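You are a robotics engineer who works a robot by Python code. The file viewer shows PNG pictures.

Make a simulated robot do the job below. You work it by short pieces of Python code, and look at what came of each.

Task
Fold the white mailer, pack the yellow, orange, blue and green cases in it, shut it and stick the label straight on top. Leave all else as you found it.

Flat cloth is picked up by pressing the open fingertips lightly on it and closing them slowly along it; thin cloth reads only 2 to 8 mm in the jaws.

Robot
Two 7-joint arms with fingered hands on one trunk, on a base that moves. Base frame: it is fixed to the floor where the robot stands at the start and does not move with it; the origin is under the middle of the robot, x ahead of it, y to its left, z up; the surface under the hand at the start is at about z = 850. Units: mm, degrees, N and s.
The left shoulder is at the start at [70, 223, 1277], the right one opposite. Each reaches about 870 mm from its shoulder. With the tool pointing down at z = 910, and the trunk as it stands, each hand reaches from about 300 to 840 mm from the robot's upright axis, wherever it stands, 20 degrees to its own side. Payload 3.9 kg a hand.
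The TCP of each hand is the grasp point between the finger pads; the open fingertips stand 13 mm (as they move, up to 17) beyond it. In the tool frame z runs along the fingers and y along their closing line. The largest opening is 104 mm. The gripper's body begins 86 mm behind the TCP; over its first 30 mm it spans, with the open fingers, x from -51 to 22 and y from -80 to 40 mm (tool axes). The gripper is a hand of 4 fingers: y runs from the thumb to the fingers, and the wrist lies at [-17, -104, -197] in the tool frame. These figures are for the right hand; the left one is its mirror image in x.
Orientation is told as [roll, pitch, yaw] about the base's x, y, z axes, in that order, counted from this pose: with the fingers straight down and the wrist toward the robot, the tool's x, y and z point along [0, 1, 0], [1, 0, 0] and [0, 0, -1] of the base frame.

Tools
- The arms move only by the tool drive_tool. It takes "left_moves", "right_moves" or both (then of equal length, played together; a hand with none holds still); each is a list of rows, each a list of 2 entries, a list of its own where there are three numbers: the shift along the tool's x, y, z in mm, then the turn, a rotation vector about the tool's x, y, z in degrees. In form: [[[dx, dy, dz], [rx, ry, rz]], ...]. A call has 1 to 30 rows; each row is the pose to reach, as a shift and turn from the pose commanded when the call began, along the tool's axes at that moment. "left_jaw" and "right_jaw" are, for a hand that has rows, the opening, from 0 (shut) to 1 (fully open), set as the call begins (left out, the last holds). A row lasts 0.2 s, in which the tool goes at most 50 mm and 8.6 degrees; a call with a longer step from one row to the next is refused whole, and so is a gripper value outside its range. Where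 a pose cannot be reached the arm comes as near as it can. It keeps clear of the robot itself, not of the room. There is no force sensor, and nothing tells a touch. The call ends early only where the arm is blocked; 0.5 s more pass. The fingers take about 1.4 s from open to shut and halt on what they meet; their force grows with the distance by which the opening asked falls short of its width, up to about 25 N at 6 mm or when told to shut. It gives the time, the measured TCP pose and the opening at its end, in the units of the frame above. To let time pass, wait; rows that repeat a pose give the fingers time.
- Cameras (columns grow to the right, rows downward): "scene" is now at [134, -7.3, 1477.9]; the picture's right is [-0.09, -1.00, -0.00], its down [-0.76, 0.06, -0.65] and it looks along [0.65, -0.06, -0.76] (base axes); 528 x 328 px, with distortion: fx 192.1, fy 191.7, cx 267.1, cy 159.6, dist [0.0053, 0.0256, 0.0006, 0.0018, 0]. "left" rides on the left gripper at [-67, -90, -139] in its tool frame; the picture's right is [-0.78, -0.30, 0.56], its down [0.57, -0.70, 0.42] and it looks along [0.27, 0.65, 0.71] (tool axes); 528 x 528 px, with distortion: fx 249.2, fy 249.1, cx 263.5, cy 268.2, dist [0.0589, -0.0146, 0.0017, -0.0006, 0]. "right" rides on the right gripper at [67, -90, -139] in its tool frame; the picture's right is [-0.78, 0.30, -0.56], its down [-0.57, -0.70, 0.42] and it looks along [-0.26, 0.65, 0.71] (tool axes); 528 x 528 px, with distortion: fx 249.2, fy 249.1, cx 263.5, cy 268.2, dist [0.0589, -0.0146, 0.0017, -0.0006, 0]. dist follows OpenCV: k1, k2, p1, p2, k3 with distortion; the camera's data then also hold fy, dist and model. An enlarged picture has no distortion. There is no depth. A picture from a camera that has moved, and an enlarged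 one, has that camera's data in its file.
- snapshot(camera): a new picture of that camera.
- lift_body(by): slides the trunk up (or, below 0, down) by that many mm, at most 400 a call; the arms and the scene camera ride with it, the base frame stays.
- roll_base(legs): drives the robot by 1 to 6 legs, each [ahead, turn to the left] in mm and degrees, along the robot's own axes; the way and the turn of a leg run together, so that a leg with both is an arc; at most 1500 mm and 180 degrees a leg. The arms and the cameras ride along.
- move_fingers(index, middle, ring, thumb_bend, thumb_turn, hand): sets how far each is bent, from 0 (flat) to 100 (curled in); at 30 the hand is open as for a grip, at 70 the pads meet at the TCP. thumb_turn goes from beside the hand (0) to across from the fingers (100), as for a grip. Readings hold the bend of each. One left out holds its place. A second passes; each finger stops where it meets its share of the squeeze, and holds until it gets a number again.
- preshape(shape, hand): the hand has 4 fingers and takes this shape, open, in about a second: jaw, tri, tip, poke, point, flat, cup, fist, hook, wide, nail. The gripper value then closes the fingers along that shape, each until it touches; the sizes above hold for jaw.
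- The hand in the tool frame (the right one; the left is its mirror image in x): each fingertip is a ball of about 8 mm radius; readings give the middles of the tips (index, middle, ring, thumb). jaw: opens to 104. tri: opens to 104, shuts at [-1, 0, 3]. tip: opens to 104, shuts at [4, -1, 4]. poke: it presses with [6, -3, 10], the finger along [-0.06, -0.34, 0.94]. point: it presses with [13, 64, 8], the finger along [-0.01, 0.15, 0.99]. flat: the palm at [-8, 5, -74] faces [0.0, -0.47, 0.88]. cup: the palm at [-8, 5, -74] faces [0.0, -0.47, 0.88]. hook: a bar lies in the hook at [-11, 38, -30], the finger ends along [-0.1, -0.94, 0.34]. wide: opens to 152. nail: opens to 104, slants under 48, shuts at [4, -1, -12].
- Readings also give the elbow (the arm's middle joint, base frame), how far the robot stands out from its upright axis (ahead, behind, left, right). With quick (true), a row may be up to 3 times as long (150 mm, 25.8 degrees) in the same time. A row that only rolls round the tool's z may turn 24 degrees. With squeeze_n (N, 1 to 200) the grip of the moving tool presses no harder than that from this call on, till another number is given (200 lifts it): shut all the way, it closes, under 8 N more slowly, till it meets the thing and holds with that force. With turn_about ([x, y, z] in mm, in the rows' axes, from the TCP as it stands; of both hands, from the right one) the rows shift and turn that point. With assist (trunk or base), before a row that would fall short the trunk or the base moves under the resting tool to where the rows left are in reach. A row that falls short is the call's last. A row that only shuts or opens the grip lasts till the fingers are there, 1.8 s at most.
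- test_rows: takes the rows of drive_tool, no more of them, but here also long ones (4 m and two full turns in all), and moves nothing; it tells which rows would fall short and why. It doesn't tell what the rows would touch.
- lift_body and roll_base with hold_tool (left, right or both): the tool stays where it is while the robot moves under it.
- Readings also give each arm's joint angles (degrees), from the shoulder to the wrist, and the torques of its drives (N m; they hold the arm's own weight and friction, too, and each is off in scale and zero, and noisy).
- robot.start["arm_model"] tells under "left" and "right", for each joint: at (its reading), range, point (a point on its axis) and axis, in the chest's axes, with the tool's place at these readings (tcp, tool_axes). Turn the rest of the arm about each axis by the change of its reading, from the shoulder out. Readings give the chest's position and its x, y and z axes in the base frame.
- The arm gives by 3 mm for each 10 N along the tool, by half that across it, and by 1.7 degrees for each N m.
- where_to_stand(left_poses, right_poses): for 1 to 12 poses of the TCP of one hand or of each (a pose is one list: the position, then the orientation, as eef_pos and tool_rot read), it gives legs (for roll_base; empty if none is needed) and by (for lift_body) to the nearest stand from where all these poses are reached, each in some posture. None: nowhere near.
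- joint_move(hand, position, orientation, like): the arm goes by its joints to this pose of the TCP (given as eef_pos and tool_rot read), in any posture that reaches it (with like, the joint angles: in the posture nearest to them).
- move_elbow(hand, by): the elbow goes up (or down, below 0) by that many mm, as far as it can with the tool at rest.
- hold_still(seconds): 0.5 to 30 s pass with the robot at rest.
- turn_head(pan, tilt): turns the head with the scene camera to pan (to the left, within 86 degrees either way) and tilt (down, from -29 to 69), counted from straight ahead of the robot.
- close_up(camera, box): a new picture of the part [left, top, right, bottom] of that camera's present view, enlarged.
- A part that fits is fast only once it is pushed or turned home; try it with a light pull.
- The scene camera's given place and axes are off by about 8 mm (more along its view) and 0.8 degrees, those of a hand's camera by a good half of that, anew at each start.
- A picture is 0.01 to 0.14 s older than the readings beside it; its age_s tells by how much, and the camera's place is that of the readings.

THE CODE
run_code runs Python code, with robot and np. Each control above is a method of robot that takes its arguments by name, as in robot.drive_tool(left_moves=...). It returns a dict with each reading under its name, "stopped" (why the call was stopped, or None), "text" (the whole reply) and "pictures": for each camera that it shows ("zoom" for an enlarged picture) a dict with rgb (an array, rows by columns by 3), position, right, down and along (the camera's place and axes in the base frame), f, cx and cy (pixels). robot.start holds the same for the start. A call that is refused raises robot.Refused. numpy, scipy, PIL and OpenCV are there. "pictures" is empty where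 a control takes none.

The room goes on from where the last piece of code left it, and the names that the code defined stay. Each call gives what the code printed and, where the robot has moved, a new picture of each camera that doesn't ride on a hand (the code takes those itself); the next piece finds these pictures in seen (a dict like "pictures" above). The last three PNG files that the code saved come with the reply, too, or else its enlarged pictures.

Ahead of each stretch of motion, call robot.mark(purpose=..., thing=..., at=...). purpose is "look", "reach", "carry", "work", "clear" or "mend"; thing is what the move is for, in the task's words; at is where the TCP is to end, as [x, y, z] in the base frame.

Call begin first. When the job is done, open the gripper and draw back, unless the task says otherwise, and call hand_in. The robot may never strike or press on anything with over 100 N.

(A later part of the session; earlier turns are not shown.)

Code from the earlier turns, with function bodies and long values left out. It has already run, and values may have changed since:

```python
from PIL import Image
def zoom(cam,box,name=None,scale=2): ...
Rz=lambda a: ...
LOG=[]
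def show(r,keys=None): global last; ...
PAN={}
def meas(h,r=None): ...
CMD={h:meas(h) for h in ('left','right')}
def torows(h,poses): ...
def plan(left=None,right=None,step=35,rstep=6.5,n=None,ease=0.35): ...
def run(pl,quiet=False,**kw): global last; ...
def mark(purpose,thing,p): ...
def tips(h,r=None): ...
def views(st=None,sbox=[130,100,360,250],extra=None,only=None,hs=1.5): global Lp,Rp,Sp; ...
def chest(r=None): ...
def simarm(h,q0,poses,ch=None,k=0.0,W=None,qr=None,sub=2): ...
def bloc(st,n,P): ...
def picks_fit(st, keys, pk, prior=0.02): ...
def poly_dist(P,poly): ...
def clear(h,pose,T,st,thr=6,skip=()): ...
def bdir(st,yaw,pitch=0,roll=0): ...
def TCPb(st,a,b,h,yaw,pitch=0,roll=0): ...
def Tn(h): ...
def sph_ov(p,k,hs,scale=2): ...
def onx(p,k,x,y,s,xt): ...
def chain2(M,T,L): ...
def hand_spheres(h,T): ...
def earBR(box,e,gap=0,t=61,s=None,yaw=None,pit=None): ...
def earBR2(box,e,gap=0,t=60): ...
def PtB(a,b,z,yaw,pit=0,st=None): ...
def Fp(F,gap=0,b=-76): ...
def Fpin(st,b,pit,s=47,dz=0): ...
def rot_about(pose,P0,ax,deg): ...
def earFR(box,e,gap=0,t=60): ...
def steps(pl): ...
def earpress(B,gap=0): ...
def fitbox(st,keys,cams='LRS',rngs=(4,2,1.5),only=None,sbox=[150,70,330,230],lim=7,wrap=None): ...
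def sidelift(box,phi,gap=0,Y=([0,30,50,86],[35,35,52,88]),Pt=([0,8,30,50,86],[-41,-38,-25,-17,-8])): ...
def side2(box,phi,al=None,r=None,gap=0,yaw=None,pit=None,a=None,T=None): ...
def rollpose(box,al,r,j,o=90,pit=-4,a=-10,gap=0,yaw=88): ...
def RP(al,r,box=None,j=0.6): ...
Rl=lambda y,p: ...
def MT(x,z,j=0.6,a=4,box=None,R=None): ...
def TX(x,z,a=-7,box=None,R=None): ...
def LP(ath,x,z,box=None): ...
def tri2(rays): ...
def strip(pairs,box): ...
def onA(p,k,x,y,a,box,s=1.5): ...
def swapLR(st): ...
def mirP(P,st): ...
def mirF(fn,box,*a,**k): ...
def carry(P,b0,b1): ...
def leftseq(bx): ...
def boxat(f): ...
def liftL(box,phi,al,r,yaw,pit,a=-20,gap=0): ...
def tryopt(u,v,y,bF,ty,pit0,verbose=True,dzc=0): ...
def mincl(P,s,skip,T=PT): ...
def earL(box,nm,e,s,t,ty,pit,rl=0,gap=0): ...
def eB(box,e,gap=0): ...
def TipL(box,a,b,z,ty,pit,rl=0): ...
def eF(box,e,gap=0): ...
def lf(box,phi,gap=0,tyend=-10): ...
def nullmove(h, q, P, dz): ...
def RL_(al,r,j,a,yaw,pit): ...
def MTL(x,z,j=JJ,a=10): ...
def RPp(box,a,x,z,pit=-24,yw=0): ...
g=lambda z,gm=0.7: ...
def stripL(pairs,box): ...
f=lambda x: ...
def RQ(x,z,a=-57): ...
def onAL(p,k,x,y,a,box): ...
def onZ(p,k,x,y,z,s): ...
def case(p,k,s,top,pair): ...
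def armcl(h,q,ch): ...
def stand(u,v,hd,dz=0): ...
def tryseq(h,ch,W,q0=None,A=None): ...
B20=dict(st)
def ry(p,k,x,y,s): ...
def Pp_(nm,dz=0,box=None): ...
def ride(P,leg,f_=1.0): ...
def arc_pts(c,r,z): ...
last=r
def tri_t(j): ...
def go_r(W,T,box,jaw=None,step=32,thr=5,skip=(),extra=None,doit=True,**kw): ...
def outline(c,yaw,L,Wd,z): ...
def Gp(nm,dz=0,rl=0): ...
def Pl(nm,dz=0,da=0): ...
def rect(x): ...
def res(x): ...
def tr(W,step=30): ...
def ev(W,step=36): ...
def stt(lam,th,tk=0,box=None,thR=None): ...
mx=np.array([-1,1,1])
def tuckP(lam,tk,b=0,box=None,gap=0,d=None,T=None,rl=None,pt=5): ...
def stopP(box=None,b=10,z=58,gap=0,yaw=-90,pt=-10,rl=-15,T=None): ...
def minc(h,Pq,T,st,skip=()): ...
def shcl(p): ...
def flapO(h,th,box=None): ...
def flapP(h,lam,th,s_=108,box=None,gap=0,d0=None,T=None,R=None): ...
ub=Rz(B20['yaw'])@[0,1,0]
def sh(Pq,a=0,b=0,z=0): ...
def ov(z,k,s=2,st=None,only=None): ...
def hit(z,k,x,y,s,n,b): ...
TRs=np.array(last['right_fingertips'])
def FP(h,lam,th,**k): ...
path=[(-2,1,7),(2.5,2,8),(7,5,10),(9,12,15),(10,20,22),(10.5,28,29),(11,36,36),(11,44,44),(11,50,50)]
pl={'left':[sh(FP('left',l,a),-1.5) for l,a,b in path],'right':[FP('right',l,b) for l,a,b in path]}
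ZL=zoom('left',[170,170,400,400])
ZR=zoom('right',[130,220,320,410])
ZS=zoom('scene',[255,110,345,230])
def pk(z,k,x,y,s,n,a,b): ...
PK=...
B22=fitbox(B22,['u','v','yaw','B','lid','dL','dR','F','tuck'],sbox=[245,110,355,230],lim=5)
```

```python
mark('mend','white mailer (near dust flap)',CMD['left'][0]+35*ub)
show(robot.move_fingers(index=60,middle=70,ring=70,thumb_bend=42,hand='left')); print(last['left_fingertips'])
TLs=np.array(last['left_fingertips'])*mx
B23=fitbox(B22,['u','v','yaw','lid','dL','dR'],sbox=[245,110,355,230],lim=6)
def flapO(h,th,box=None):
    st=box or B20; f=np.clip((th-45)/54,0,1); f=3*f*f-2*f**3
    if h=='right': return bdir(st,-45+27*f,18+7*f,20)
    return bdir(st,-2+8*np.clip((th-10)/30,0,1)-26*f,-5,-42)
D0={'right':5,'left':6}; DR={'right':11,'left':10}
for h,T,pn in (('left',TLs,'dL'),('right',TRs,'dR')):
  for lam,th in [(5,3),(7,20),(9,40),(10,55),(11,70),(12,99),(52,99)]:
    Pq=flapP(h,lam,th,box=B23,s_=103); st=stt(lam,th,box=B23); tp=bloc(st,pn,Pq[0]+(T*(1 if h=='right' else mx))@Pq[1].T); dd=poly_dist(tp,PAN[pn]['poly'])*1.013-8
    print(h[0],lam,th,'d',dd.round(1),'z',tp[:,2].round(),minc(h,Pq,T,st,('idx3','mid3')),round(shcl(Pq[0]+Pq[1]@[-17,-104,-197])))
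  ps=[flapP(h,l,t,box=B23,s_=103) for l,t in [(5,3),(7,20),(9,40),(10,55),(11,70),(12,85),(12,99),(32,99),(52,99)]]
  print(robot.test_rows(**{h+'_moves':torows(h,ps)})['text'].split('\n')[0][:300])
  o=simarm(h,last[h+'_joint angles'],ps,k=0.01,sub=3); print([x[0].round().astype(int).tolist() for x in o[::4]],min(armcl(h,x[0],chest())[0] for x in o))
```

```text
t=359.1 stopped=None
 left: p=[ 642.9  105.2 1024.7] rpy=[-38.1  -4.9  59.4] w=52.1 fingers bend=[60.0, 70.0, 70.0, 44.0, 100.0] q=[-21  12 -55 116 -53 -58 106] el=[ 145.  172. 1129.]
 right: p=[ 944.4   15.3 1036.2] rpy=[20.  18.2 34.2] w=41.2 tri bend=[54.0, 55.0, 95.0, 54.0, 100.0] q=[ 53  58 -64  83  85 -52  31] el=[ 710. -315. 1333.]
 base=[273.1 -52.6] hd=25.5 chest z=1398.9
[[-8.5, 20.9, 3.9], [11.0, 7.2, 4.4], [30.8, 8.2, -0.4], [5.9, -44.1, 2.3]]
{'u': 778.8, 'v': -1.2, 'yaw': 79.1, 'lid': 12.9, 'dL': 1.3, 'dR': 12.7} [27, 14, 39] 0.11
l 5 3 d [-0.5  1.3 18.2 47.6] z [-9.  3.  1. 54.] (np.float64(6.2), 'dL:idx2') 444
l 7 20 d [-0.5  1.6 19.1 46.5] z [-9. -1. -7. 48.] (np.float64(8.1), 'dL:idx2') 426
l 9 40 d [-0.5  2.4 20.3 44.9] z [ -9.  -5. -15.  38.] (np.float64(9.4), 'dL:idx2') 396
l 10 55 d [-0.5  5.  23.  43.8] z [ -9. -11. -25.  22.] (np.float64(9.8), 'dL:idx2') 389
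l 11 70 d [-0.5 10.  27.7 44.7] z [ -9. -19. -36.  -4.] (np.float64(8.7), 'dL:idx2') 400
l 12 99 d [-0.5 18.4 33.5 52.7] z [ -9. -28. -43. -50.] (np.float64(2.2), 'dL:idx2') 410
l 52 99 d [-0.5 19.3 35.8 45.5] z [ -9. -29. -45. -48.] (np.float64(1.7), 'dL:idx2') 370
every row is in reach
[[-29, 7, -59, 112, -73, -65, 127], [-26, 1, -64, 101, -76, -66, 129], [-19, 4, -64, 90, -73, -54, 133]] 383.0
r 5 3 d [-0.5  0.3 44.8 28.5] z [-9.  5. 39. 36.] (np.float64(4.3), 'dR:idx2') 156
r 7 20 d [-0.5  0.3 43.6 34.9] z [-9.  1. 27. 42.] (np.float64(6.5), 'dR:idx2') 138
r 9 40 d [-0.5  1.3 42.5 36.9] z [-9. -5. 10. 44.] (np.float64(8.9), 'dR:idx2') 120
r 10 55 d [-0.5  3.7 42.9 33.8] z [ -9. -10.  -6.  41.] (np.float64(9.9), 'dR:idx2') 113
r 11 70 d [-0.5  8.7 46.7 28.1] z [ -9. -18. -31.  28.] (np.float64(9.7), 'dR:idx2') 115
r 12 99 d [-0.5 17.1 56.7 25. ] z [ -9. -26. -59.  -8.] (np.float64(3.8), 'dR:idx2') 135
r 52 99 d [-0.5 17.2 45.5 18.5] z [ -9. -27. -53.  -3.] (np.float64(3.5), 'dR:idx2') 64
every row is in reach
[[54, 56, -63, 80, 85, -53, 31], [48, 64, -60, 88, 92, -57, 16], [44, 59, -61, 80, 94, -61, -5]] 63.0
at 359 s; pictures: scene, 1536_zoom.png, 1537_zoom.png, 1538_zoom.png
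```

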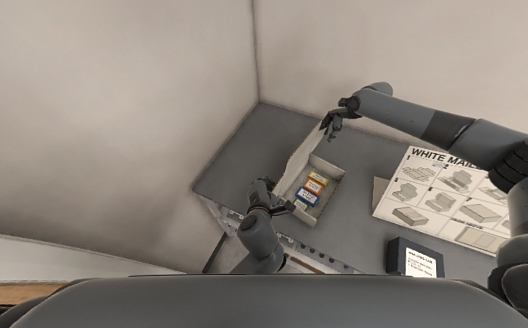

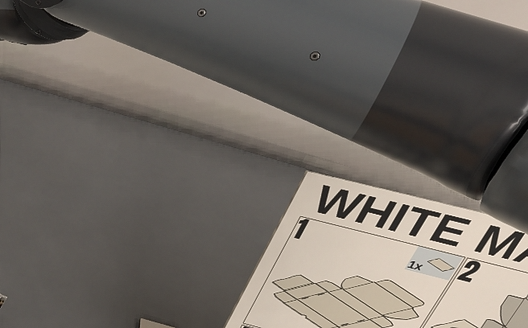

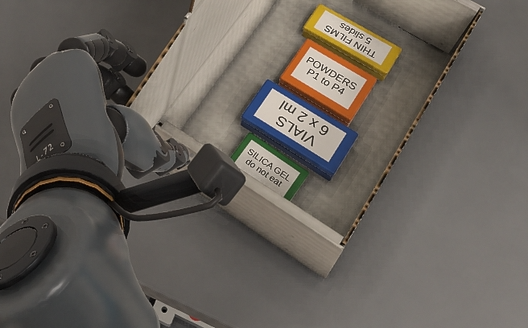

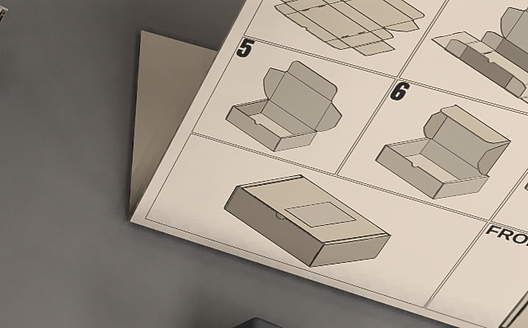

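```python
D0['left']=7.3
lam0=B23['B']+B23['lid']-90; print(lam0)
offL=np.array([-0.6,1.2,0.2])
Lq=FP('left',lam0,1.5,box=B23,s_=103)
pl=plan(left=[sh(Lq,15,-12),sh(Lq,12,4),sh(Lq,0.5,2)],step=14,rstep=6)
for p in pl['left']: print(clear('left',p,TLs,B23,3),end=' ')
run(pl)
B24=fitbox(B23,['u','v','yaw','lid','dL','dR'],sbox=[245,110,355,230],lim=6)
ZL=zoom('left',[200,200,400,400]); ZR=zoom('right',[130,220,320,410])
Image.fromarray(np.hstack([ov(ZL,'L',1.5,B24,['dL']),ov(ZR,'R',1.5,B24,['dR'])])).save('a.png')
print('L',bloc(B24,'dL',tips('left')).round(1).tolist()); print('R',bloc(B24,'dR',tips('right')).round(1).tolist())
```

```text
5.860093944094615
{'dL': 'mid3:2'} {'dL': 'mid3:3'} {'dL': 'mid3:2'} {'dL': 'mid3:2'} {} {'dL': 'idx3:2'} t=360.8 stopped=None
 left: p=[ 610.1   99.7 1026.2] rpy=[-41.8  -5.2  77. ] w=52.2 fingers bend=[60.0, 70.0, 70.0, 44.0, 100.0] q=[-23  12 -62 112 -68 -71 129] el=[ 134.  159. 1131.]
 right: p=[ 944.7   15.1 1036.1] rpy=[20.  18.2 34.2] w=41.3 tri bend=[54.0, 53.0, 95.0, 54.0, 100.0] q=[ 53  58 -64  83  85 -52  31] el=[ 706. -313. 1334.]
 base=[273.1 -52.6] hd=25.5 chest z=1399.3
 dev left [ 0.7 -0.9 -0.3] [ 0.2  0.1 -0.1]
{'u': 778.4, 'v': -1.4, 'yaw': 79.2, 'lid': 13.0, 'dL': 1.4, 'dR': 13.3} [26, 17, 42] 0.15
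L [[255.0, 172.0, -10.7], [241.9, 186.8, 2.1], [232.3, 204.4, 0.2], [247.5, 187.6, 52.8]]
R [[252.6, -169.4, -7.6], [247.0, -185.3, 2.7], [307.9, -204.8, 33.3], [272.1, -148.4, 41.4]]
at 361 s; pictures: scene, a.png
```

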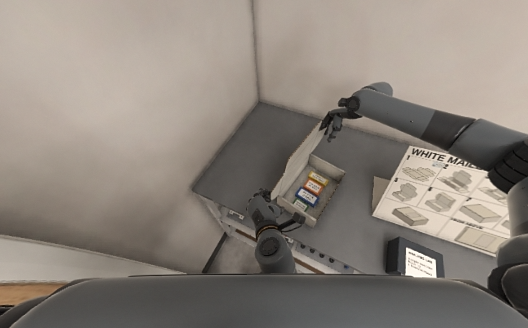

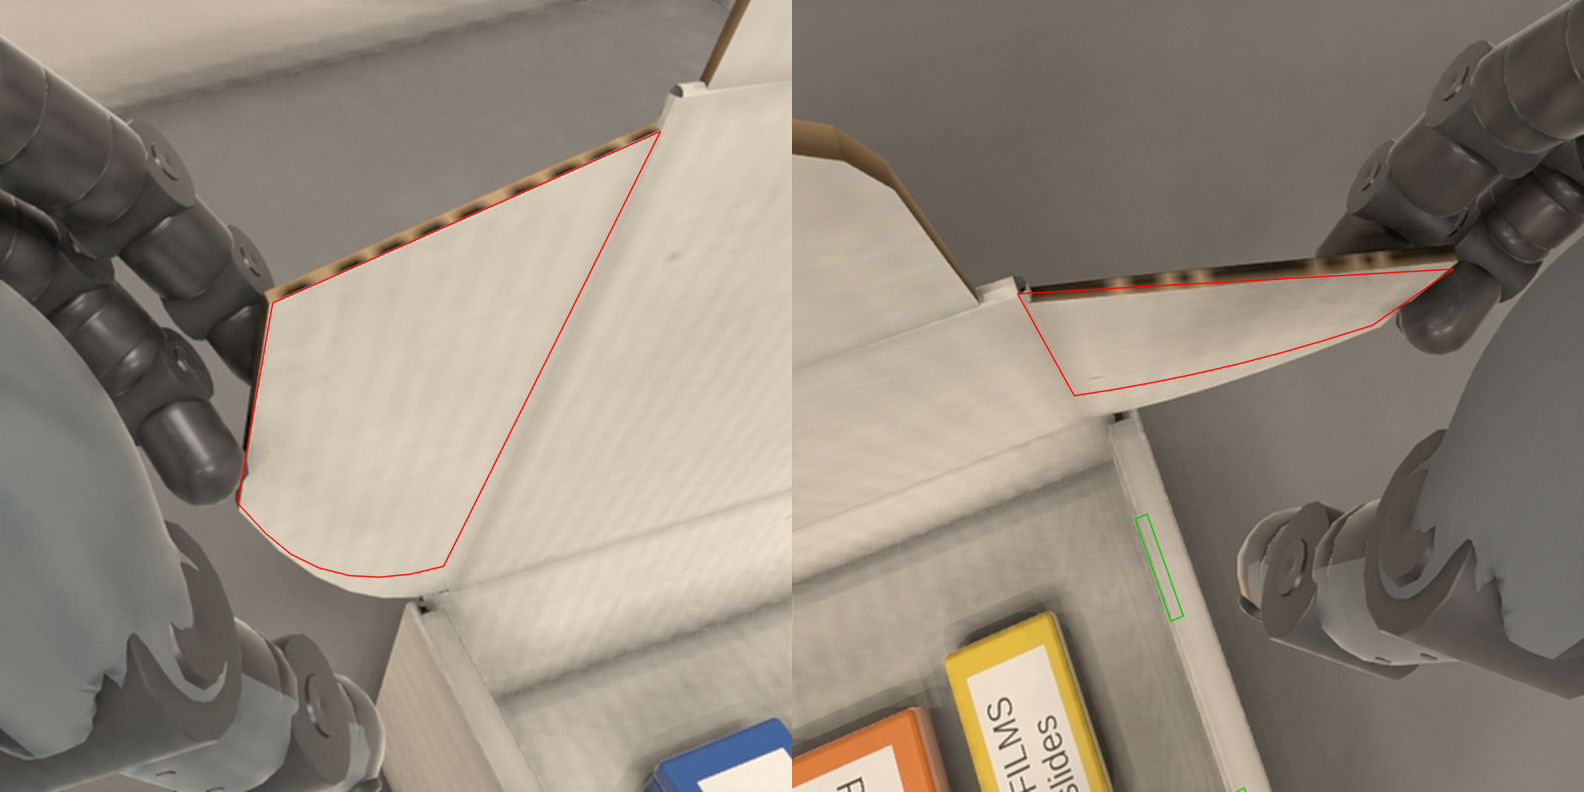

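```python
B24=fitbox(dict(B24,B=86,lid=9),['u','v','yaw','B','lid','dL','dR'],sbox=[245,110,355,230],lim=5)
lam0=B24['B']+B24['lid']-90
D0['right']=7.5; DR['right']=9
offR=CMD['right'][0]-flapP('right',lam0,B24['dR'],box=B24,s_=101)[0]; print('offR',offR.round(1),'meas-cmd',(meas('right')[0]-CMD['right'][0]).round(1))
print('L gap',(CMD['left'][0]-FP('left',lam0,B24['dL'],box=B24,s_=103)[0]).round(1))
offR0=offR.copy()
if np.abs(offR).max()<6:
    path=[(0.5,2,13.5),(2,5,14),(2.5,10,16),(2.5,16,20),(2,23,25),(2,30,30)]
    pl={'left':[FP('left',lam0+l,a,box=B24,s_=103) for l,a,b in path],'right':[FP('right',lam0+l*.6,b,box=B24,s_=101) for l,a,b in path]}
    mark('work','white mailer (dust flaps)',FP('right',52,99,box=B24)[0])
    run(pl); print(last['left_fingertips'],last['right_fingertips'])
    B25=stt(lam0+2,30,box=B24)
    views(B25,sbox=[235,90,365,230])
```

```text
{'u': 778.1, 'v': -1.8, 'yaw': 78.9, 'B': 85.8, 'lid': 9.1, 'dL': 0.7, 'dR': 10.7} [24, 21, 54] 0.12
offR [ 0.5 -1.  -1.5] meas-cmd [-0.5  0.4 -0.5]
L gap [-1.3  2.1 -0.5]
t=362.5 stopped=None
 left: p=[ 608.9   65.  1024.1] rpy=[-41.7  -5.1  82.5] w=53.0 fingers bend=[59.0, 70.0, 70.0, 44.0, 100.0] q=[-23   5 -66 105 -74 -78 134] el=[ 152.  125. 1126.]
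 right: p=[ 937.7   -6.2 1034.7] rpy=[19.6 17.8 33.6] w=43.7 tri bend=[52.0, 53.0, 95.0, 54.0, 100.0] q=[ 50  62 -63  87  85 -51  32] el=[ 704. -331. 1336.]
 base=[273.1 -52.6] hd=25.5 chest z=1400.2
 dev left [-3.3  0.2  0.7] [0.1 0.3 0.3]
 dev right [ 2.  -1.9  0.4] [-0.2 -0.4 -0.2]
[[-9.1, 22.0, 3.6], [11.0, 7.2, 4.4], [30.8, 8.2, -0.4], [5.9, -44.1, 2.3]] [[11.0, 31.0, 4.5], [-10.5, 30.2, 3.9], [-29.1, -7.3, -54.5], [-0.2, -28.8, 3.4]]
at 363 s; pictures: scene, a.png, b.png
```

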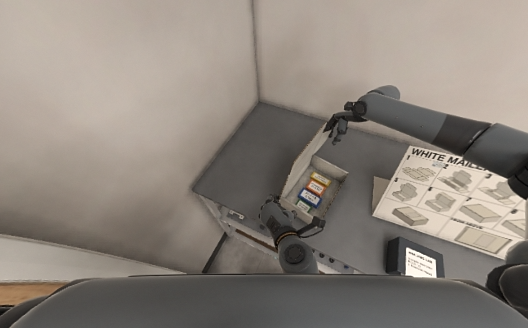

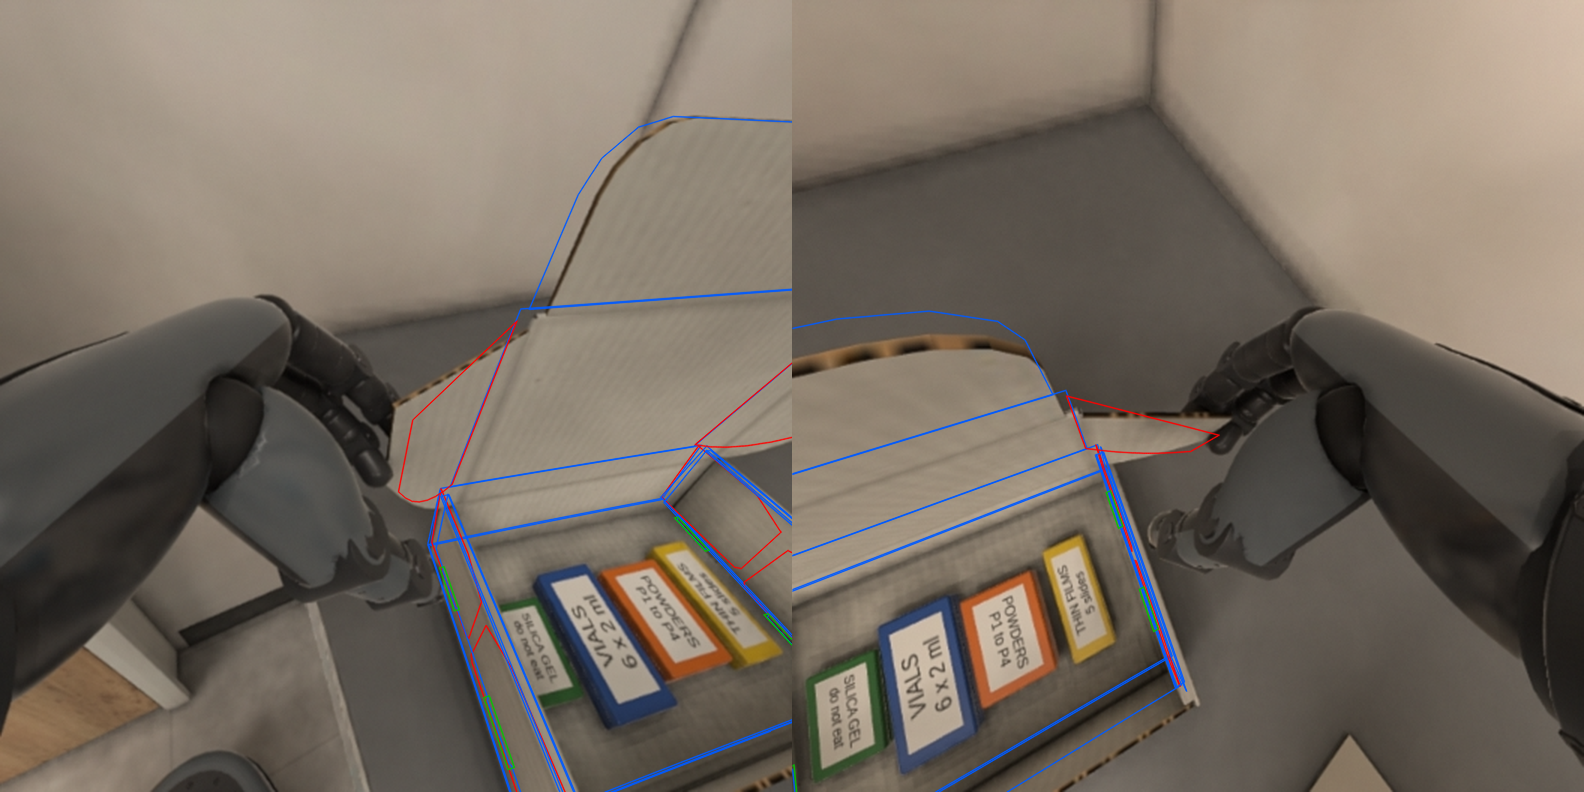

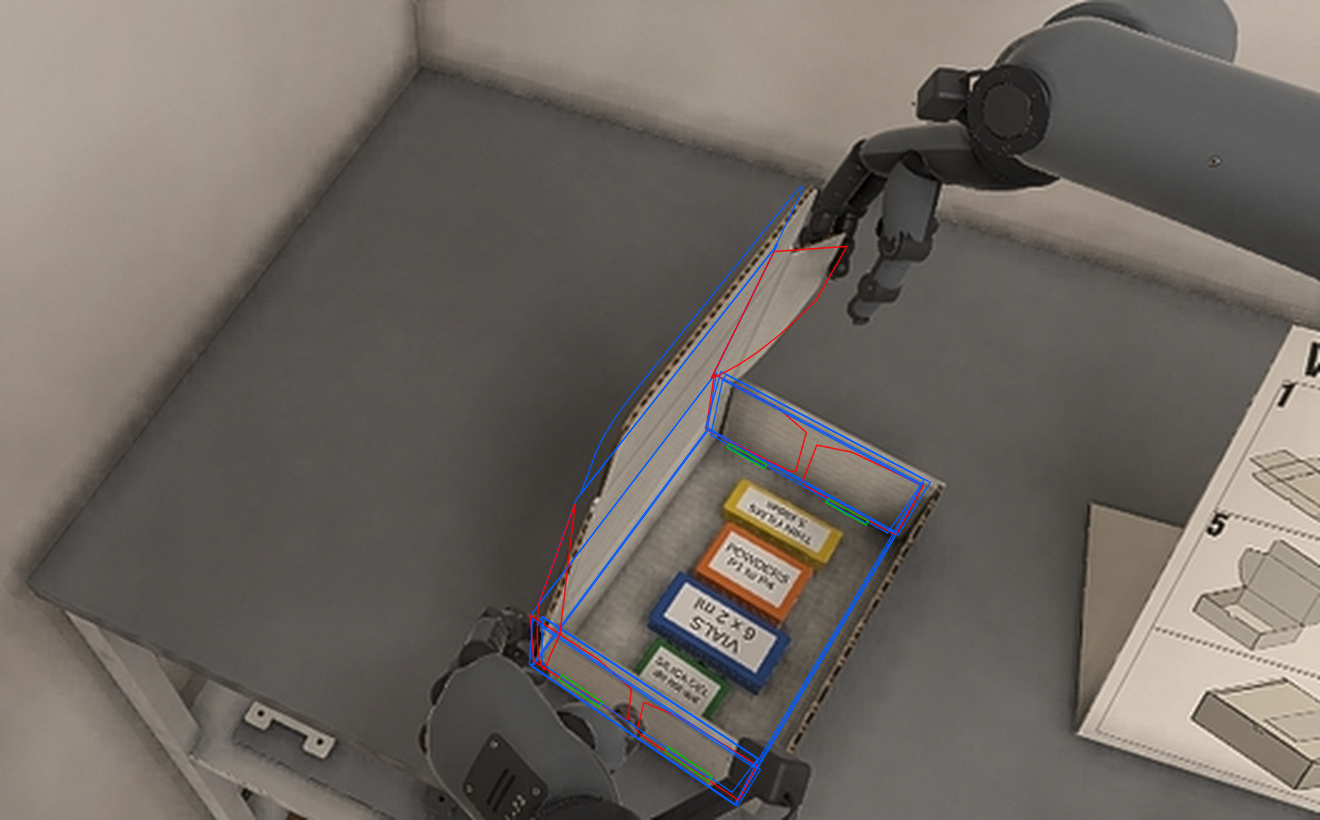

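```python
g0=dict(B24,u=B24['u']-2,v=B24['v']-13,lid=B24['lid']+4,dL=13,dR=18)
ZL=zoom('left',[200,200,400,400]); ZR=zoom('right',[130,220,320,410]); ZS=zoom('scene',[255,110,345,230])
B25=fitbox(g0,['u','v','yaw','B','lid','dL','dR'],sbox=[245,110,355,230],lim=8,rngs=(6,4,2,1.5))
Image.fromarray(np.hstack([ov(ZL,'L',1.5,B25),ov(ZR,'R',1.5,B25)])).save('a.png'); Image.fromarray(ov(ZS,'S',3,B25)).save('b.png')
print('L',bloc(B25,'dL',tips('left')).round(1).tolist()); print('R',bloc(B25,'dR',tips('right')).round(1).tolist())
```

```text
{'u': 780.7, 'v': -15.8, 'yaw': 76.0, 'B': 84.1, 'lid': 18.1, 'dL': 17.0, 'dR': 18.0} [9, 1, 13] 0.11
L [[257.6, 176.4, -12.8], [246.0, 193.7, 0.4], [237.0, 211.4, -2.8], [257.0, 200.3, 49.7]]
R [[249.4, -153.9, -23.6], [246.8, -171.4, -11.9], [311.1, -192.3, 9.6], [274.9, -138.8, 28.6]]
at 363 s; pictures: a.png, b.png
```

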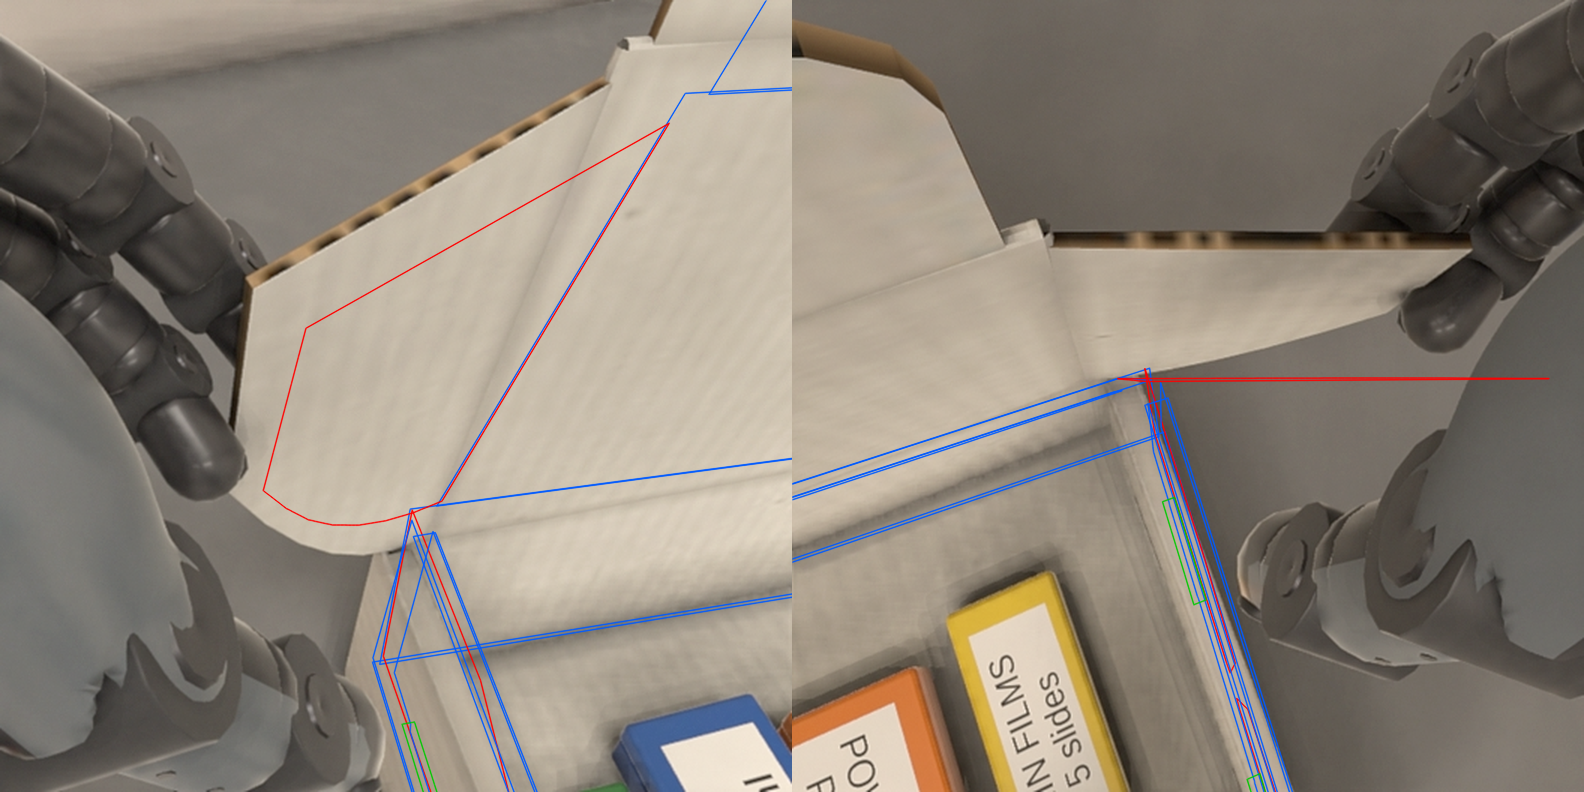

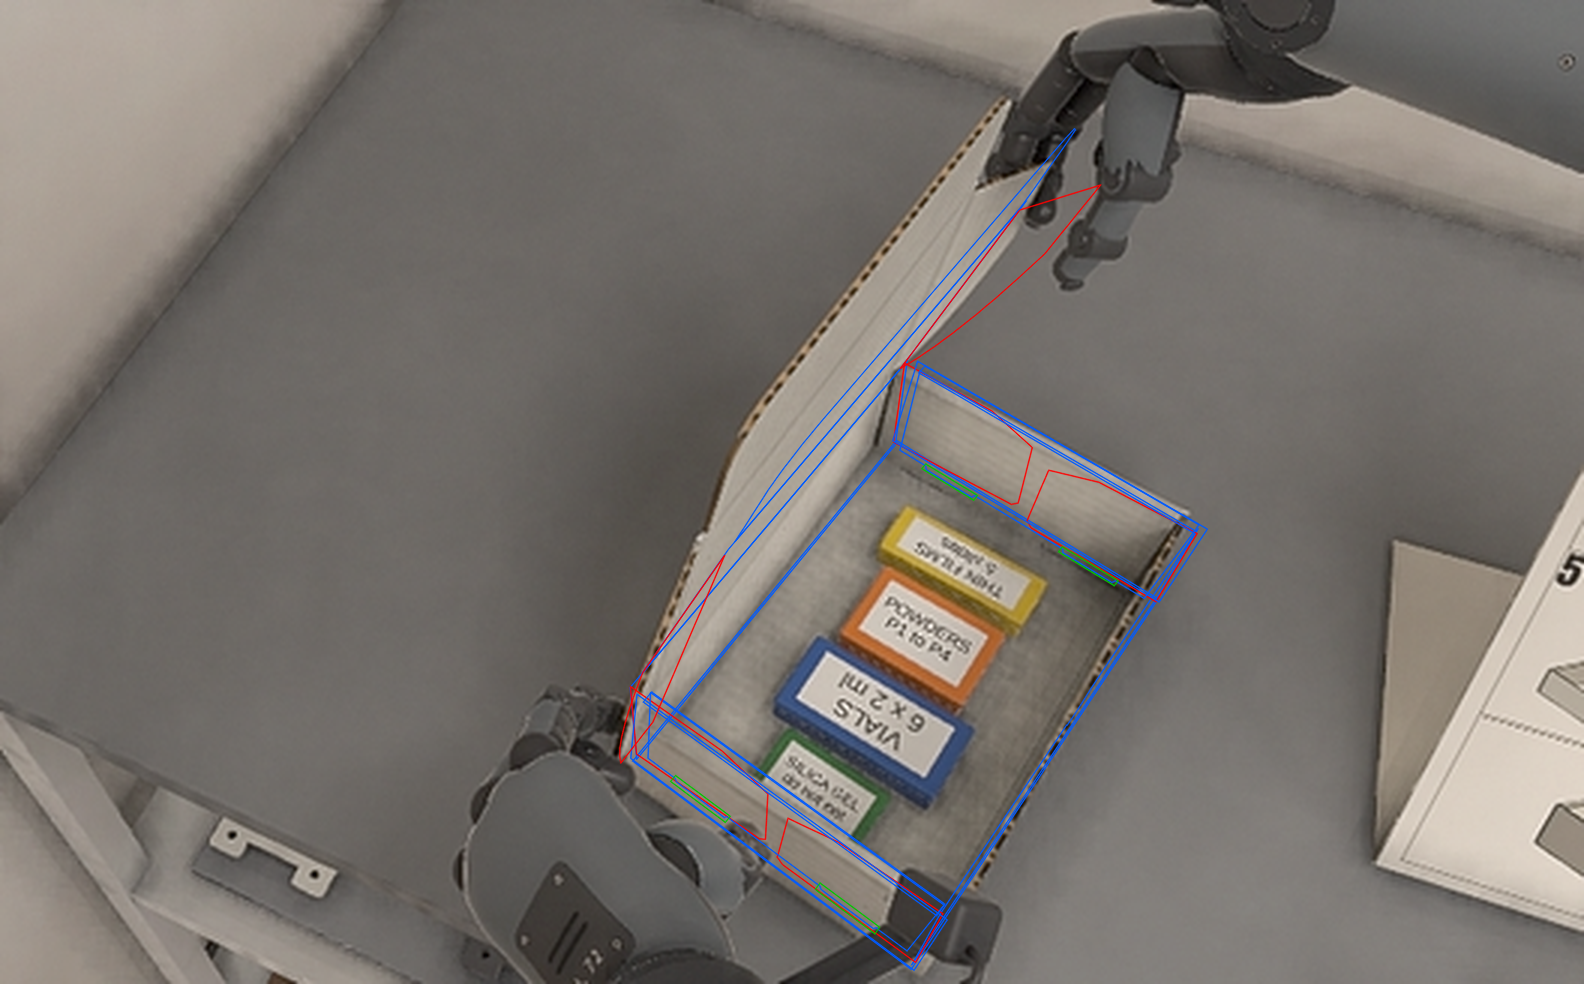

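```python
PK=[pk(ZS,'S',1189,511,3,'oR',-81.8,-198.5),pk(ZS,'S',700,538,3,'lid',310,113),pk(ZS,'S',1046,163,3,'dR',282.2,-177.9),
    pk(ZR,'R',1470-792,241,1.5,'dR',282.2,-177.9),pk(ZR,'R',1040-792,225,1.5,'lid',310,-113),pk(ZR,'R',1148-792,378,1.5,'oR',81.8,-198.5),
    pk(ZL,'L',628,43,1.5,'lid',310,113),pk(ZL,'L',372,556,1.5,'oL',81.8,198.5),pk(ZL,'L',344,672,1.5,'oL',81.8,123.3),pk(ZL,'L',250,282,1.5,'dL',282.2,177.9)]
B25=picks_fit(dict(g0),['u','v','yaw','B','lid','dL','dR'],PK)
B25=fitbox(B25,['u','v','yaw','B','lid','dL','dR'],sbox=[245,110,355,230],lim=4,rngs=(3,2,1.5))
Image.fromarray(np.hstack([ov(ZL,'L',1.5,B25),ov(ZR,'R',1.5,B25)])).save('a.png'); Image.fromarray(ov(ZS,'S',2,B25)).save('b.png')
print('L',bloc(B25,'dL',tips('left')).round(1).tolist()); print('R',bloc(B25,'dR',tips('right')).round(1).tolist())
```

```text
{'u': 778.6, 'v': -13.0, 'yaw': 79.5, 'B': 85.1, 'lid': 11.5, 'dL': 12.5, 'dR': 17.0} [1.9 2.4 1.6 0.8 0.9 9.2 1.7 6.9 3.8 0.8]
{'u': 778.7, 'v': -10.2, 'yaw': 79.8, 'B': 87.2, 'lid': 9.5, 'dL': 12.8, 'dR': 18.5} [21, 11, 27] 0.1
L [[254.9, 170.1, -7.0], [241.6, 186.9, 5.2], [232.2, 204.3, 1.4], [247.9, 193.4, 55.3]]
R [[250.8, -167.5, -6.4], [246.8, -184.2, 5.9], [308.3, -204.9, 34.6], [271.7, -149.8, 47.0]]
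at 363 s; pictures: a.png, b.png
```

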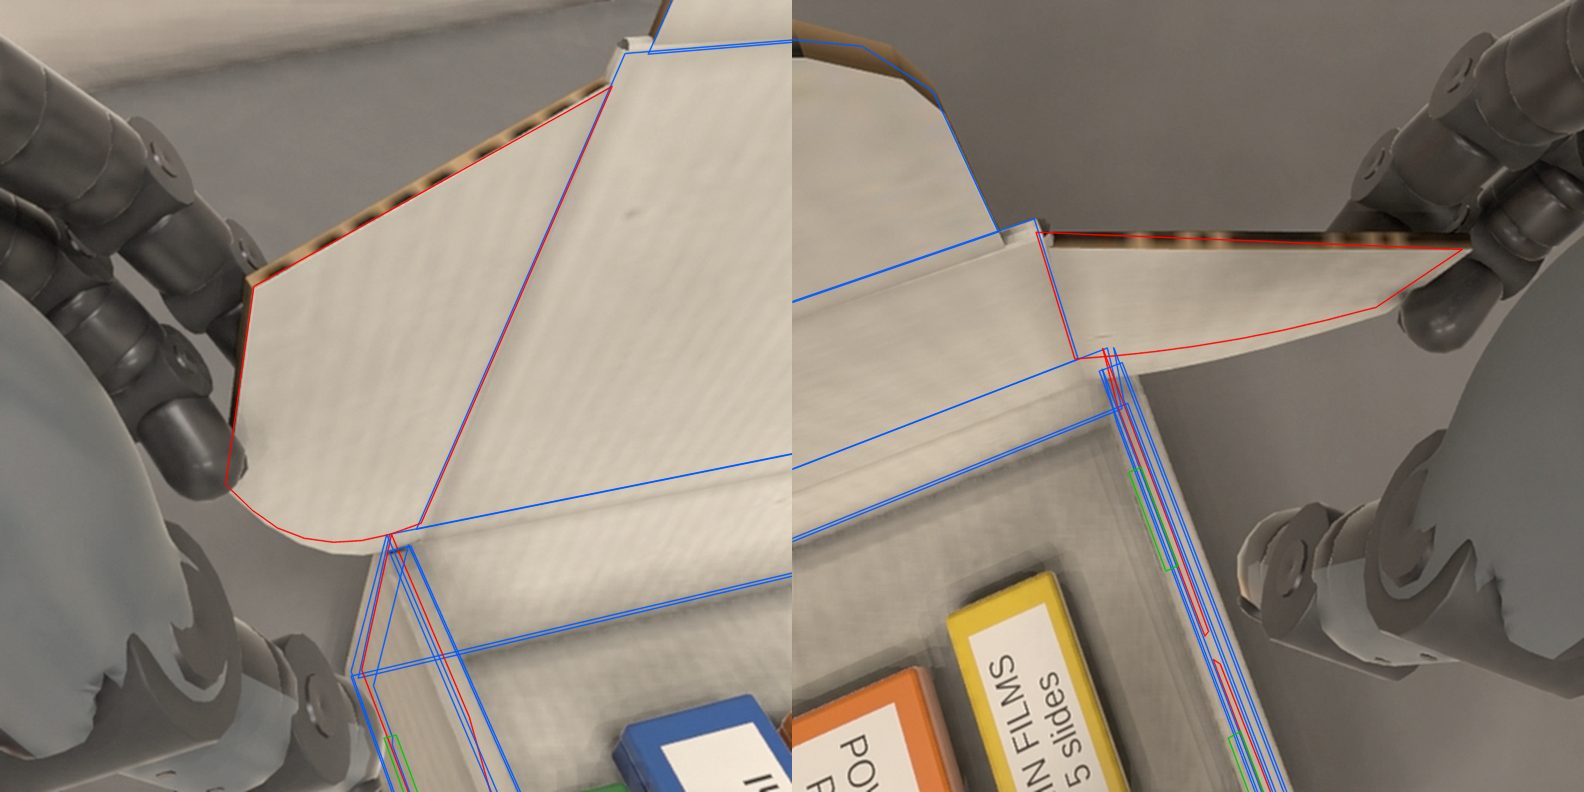

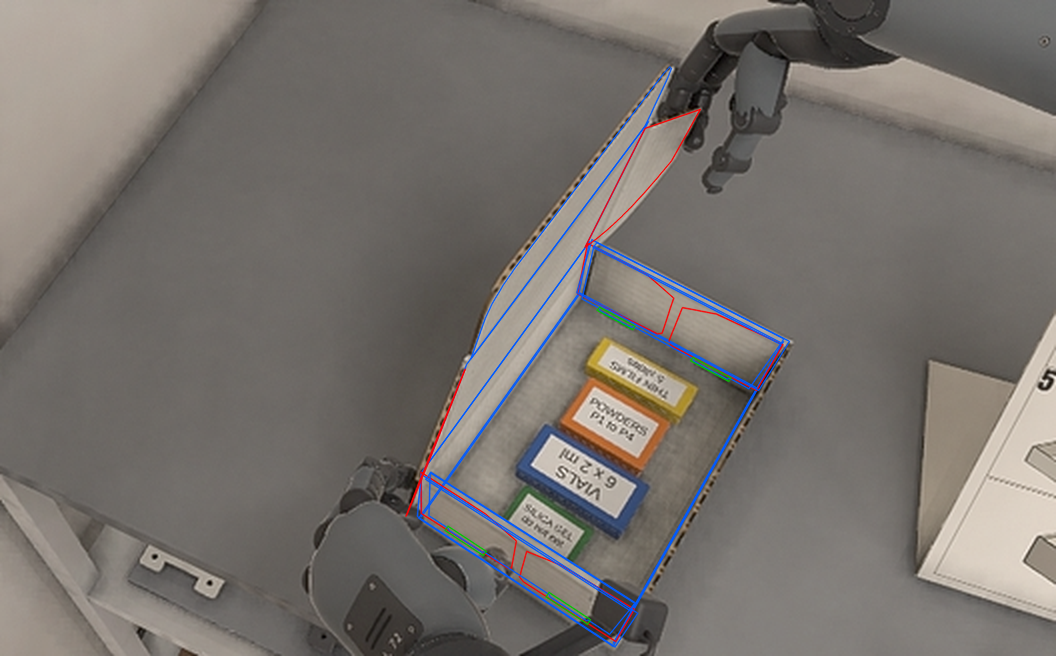

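```python
B25.update(v=-12.0,B=86.5,lid=10.0)
lam0=B25['B']+B25['lid']-90
RL0=CMD['left'][1]; RR0=CMD['right'][1]
def flapO(h,th,box=None):
    st=box or B20; f=np.clip((th-50)/49,0,1); f=3*f*f-2*f**3
    if h=='right': return bdir(st,-45.5+27.5*f,18+7*f,20)
    return bdir(st,2.5+4*np.clip((th-13)/27,0,1)-24*f,-5,-42)
S_={'left':102,'right':99}
OFF={h:CMD[h][0]-flapP(h,lam0,B25['dL' if h=='left' else 'dR'],box=B25,s_=S_[h])[0] for h in CMD}
print({h:(Rz(B25['yaw']).T@o).round(1) for h,o in OFF.items()})
def FP(h,lam,th,box,w=1.0):
    Pq=flapP(h,lam,th,box=box,s_=S_[h]); return (Pq[0]+OFF[h]*w,Pq[1])
path=[(0,19,23),(-1,26,28),(-1.5,33,34),(-2,40,40),(-2,47,47),(-2,55,55)]
pl={'left':[FP('left',lam0+l,a,B25) for l,a,b in path],'right':[FP('right',lam0+l,b,B25) for l,a,b in path]}
run(pl); print(last['left_fingertips'],last['right_fingertips'])
B26=stt(lam0-2,55,box=B25)
views(B26,sbox=[235,90,365,230])
```

```text
{'left': array([-2.5, -3.1, -0.9]), 'right': array([-2.7,  5.3, -0.6])}
t=364.4 stopped=None
 left: p=[ 629.3   29.1 1020.8] rpy=[-42.   -5.3  85.7] w=50.8 fingers bend=[60.0, 68.0, 70.0, 44.0, 100.0] q=[-18  -2 -69  95 -74 -85 138] el=[ 188.  109. 1119.]
 right: p=[ 910.9  -26.6 1031.7] rpy=[19.8 18.1 35.4] w=38.8 tri bend=[60.0, 53.0, 95.0, 54.0, 100.0] q=[ 47  68 -62  94  84 -49  32] el=[ 689. -359. 1342.]
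 base=[273.1 -52.6] hd=25.5 chest z=1400.4
 dev left [ 0.9 -1.  -0.4] [ 0.3 -0.   0.1]
 dev right [-1.5 -0.3 -1.1] [-0.1 -0.2  0.4]
[[-9.0, 19.1, 5.3], [11.3, 9.7, 4.9], [30.8, 8.2, -0.4], [5.9, -44.1, 2.3]] [[8.5, 21.9, 2.8], [-10.5, 30.2, 3.9], [-29.1, -7.3, -54.5], [-0.2, -28.8, 3.4]]
at 364 s; pictures: scene, a.png, b.png
```

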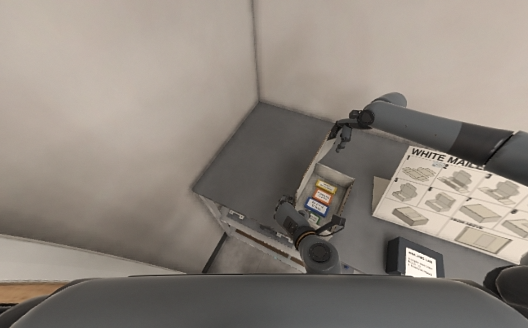

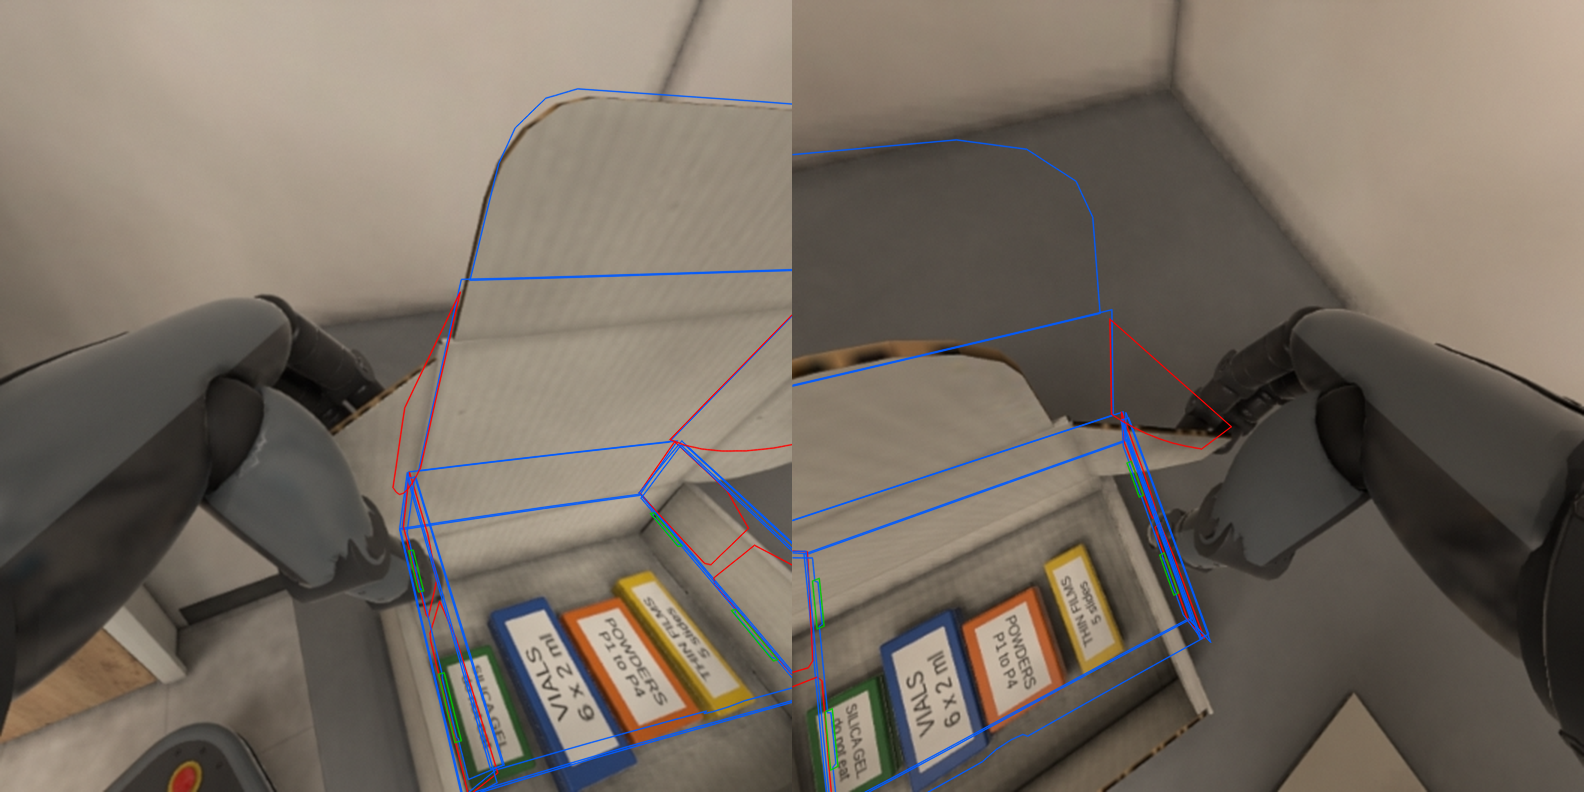

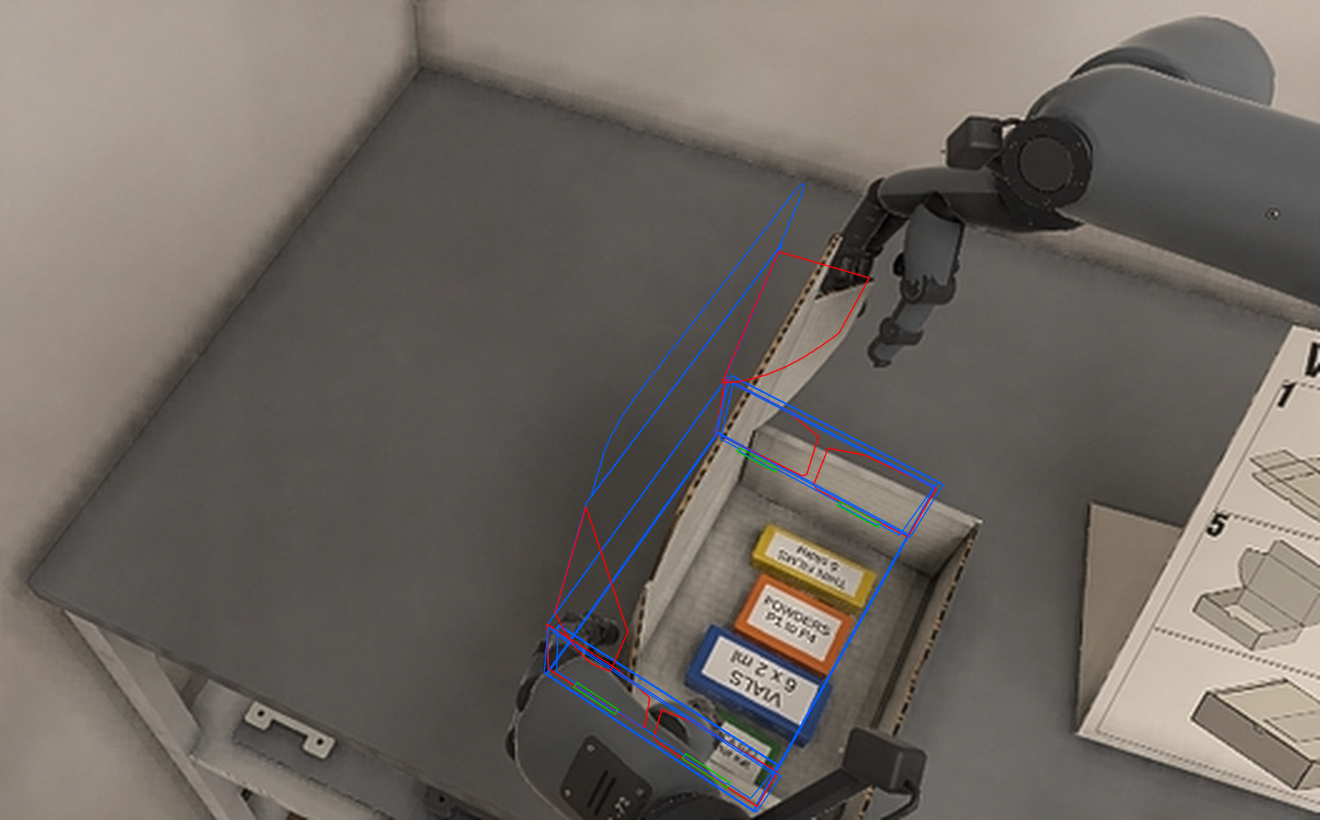

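```python
ZL=zoom('left',[150,190,370,410]); ZR=zoom('right',[130,220,320,410]); ZS=zoom('scene',[270,125,360,245])
Image.fromarray(ov(ZL,'L',2)).save('a.png'); Image.fromarray(ov(ZR,'R',2)).save('b.png'); Image.fromarray(ov(ZS,'S',3)).save('c.png')
for r in LOG[-4:]: print(r['time'],r['right_fingertips'][:2],r['left_fingertips'][:2],np.round(r['right_joint torques'],1) if 'right_joint torques' in r else [k for k in r if 'torq' in k])
```

```text
359.1 [[9.1, 28.2, 3.7], [-11.6, 27.8, 4.0]] [[-8.5, 20.9, 3.9], [11.0, 7.2, 4.4]] [16.4  8.   9.2  1.8 -0.6  0.1  0.1]
360.8 [[9.4, 27.9, 4.0], [-10.5, 30.2, 3.9]] [[-8.5, 20.9, 3.9], [11.0, 7.2, 4.4]] [16.5  8.4  9.4  1.9 -0.6  0.2  0.1]
362.5 [[11.0, 31.0, 4.5], [-10.5, 30.2, 3.9]] [[-9.1, 22.0, 3.6], [11.0, 7.2, 4.4]] [14.5  6.1  8.7  4.7  0.6 -0.3  0.1]
364.4 [[8.5, 21.9, 2.8], [-10.5, 30.2, 3.9]] [[-9.0, 19.1, 5.3], [11.3, 9.7, 4.9]] [15.6  9.1 10.5  1.5 -0.6  0.3  0.1]
at 364 s; pictures: a.png, b.png, c.png
```

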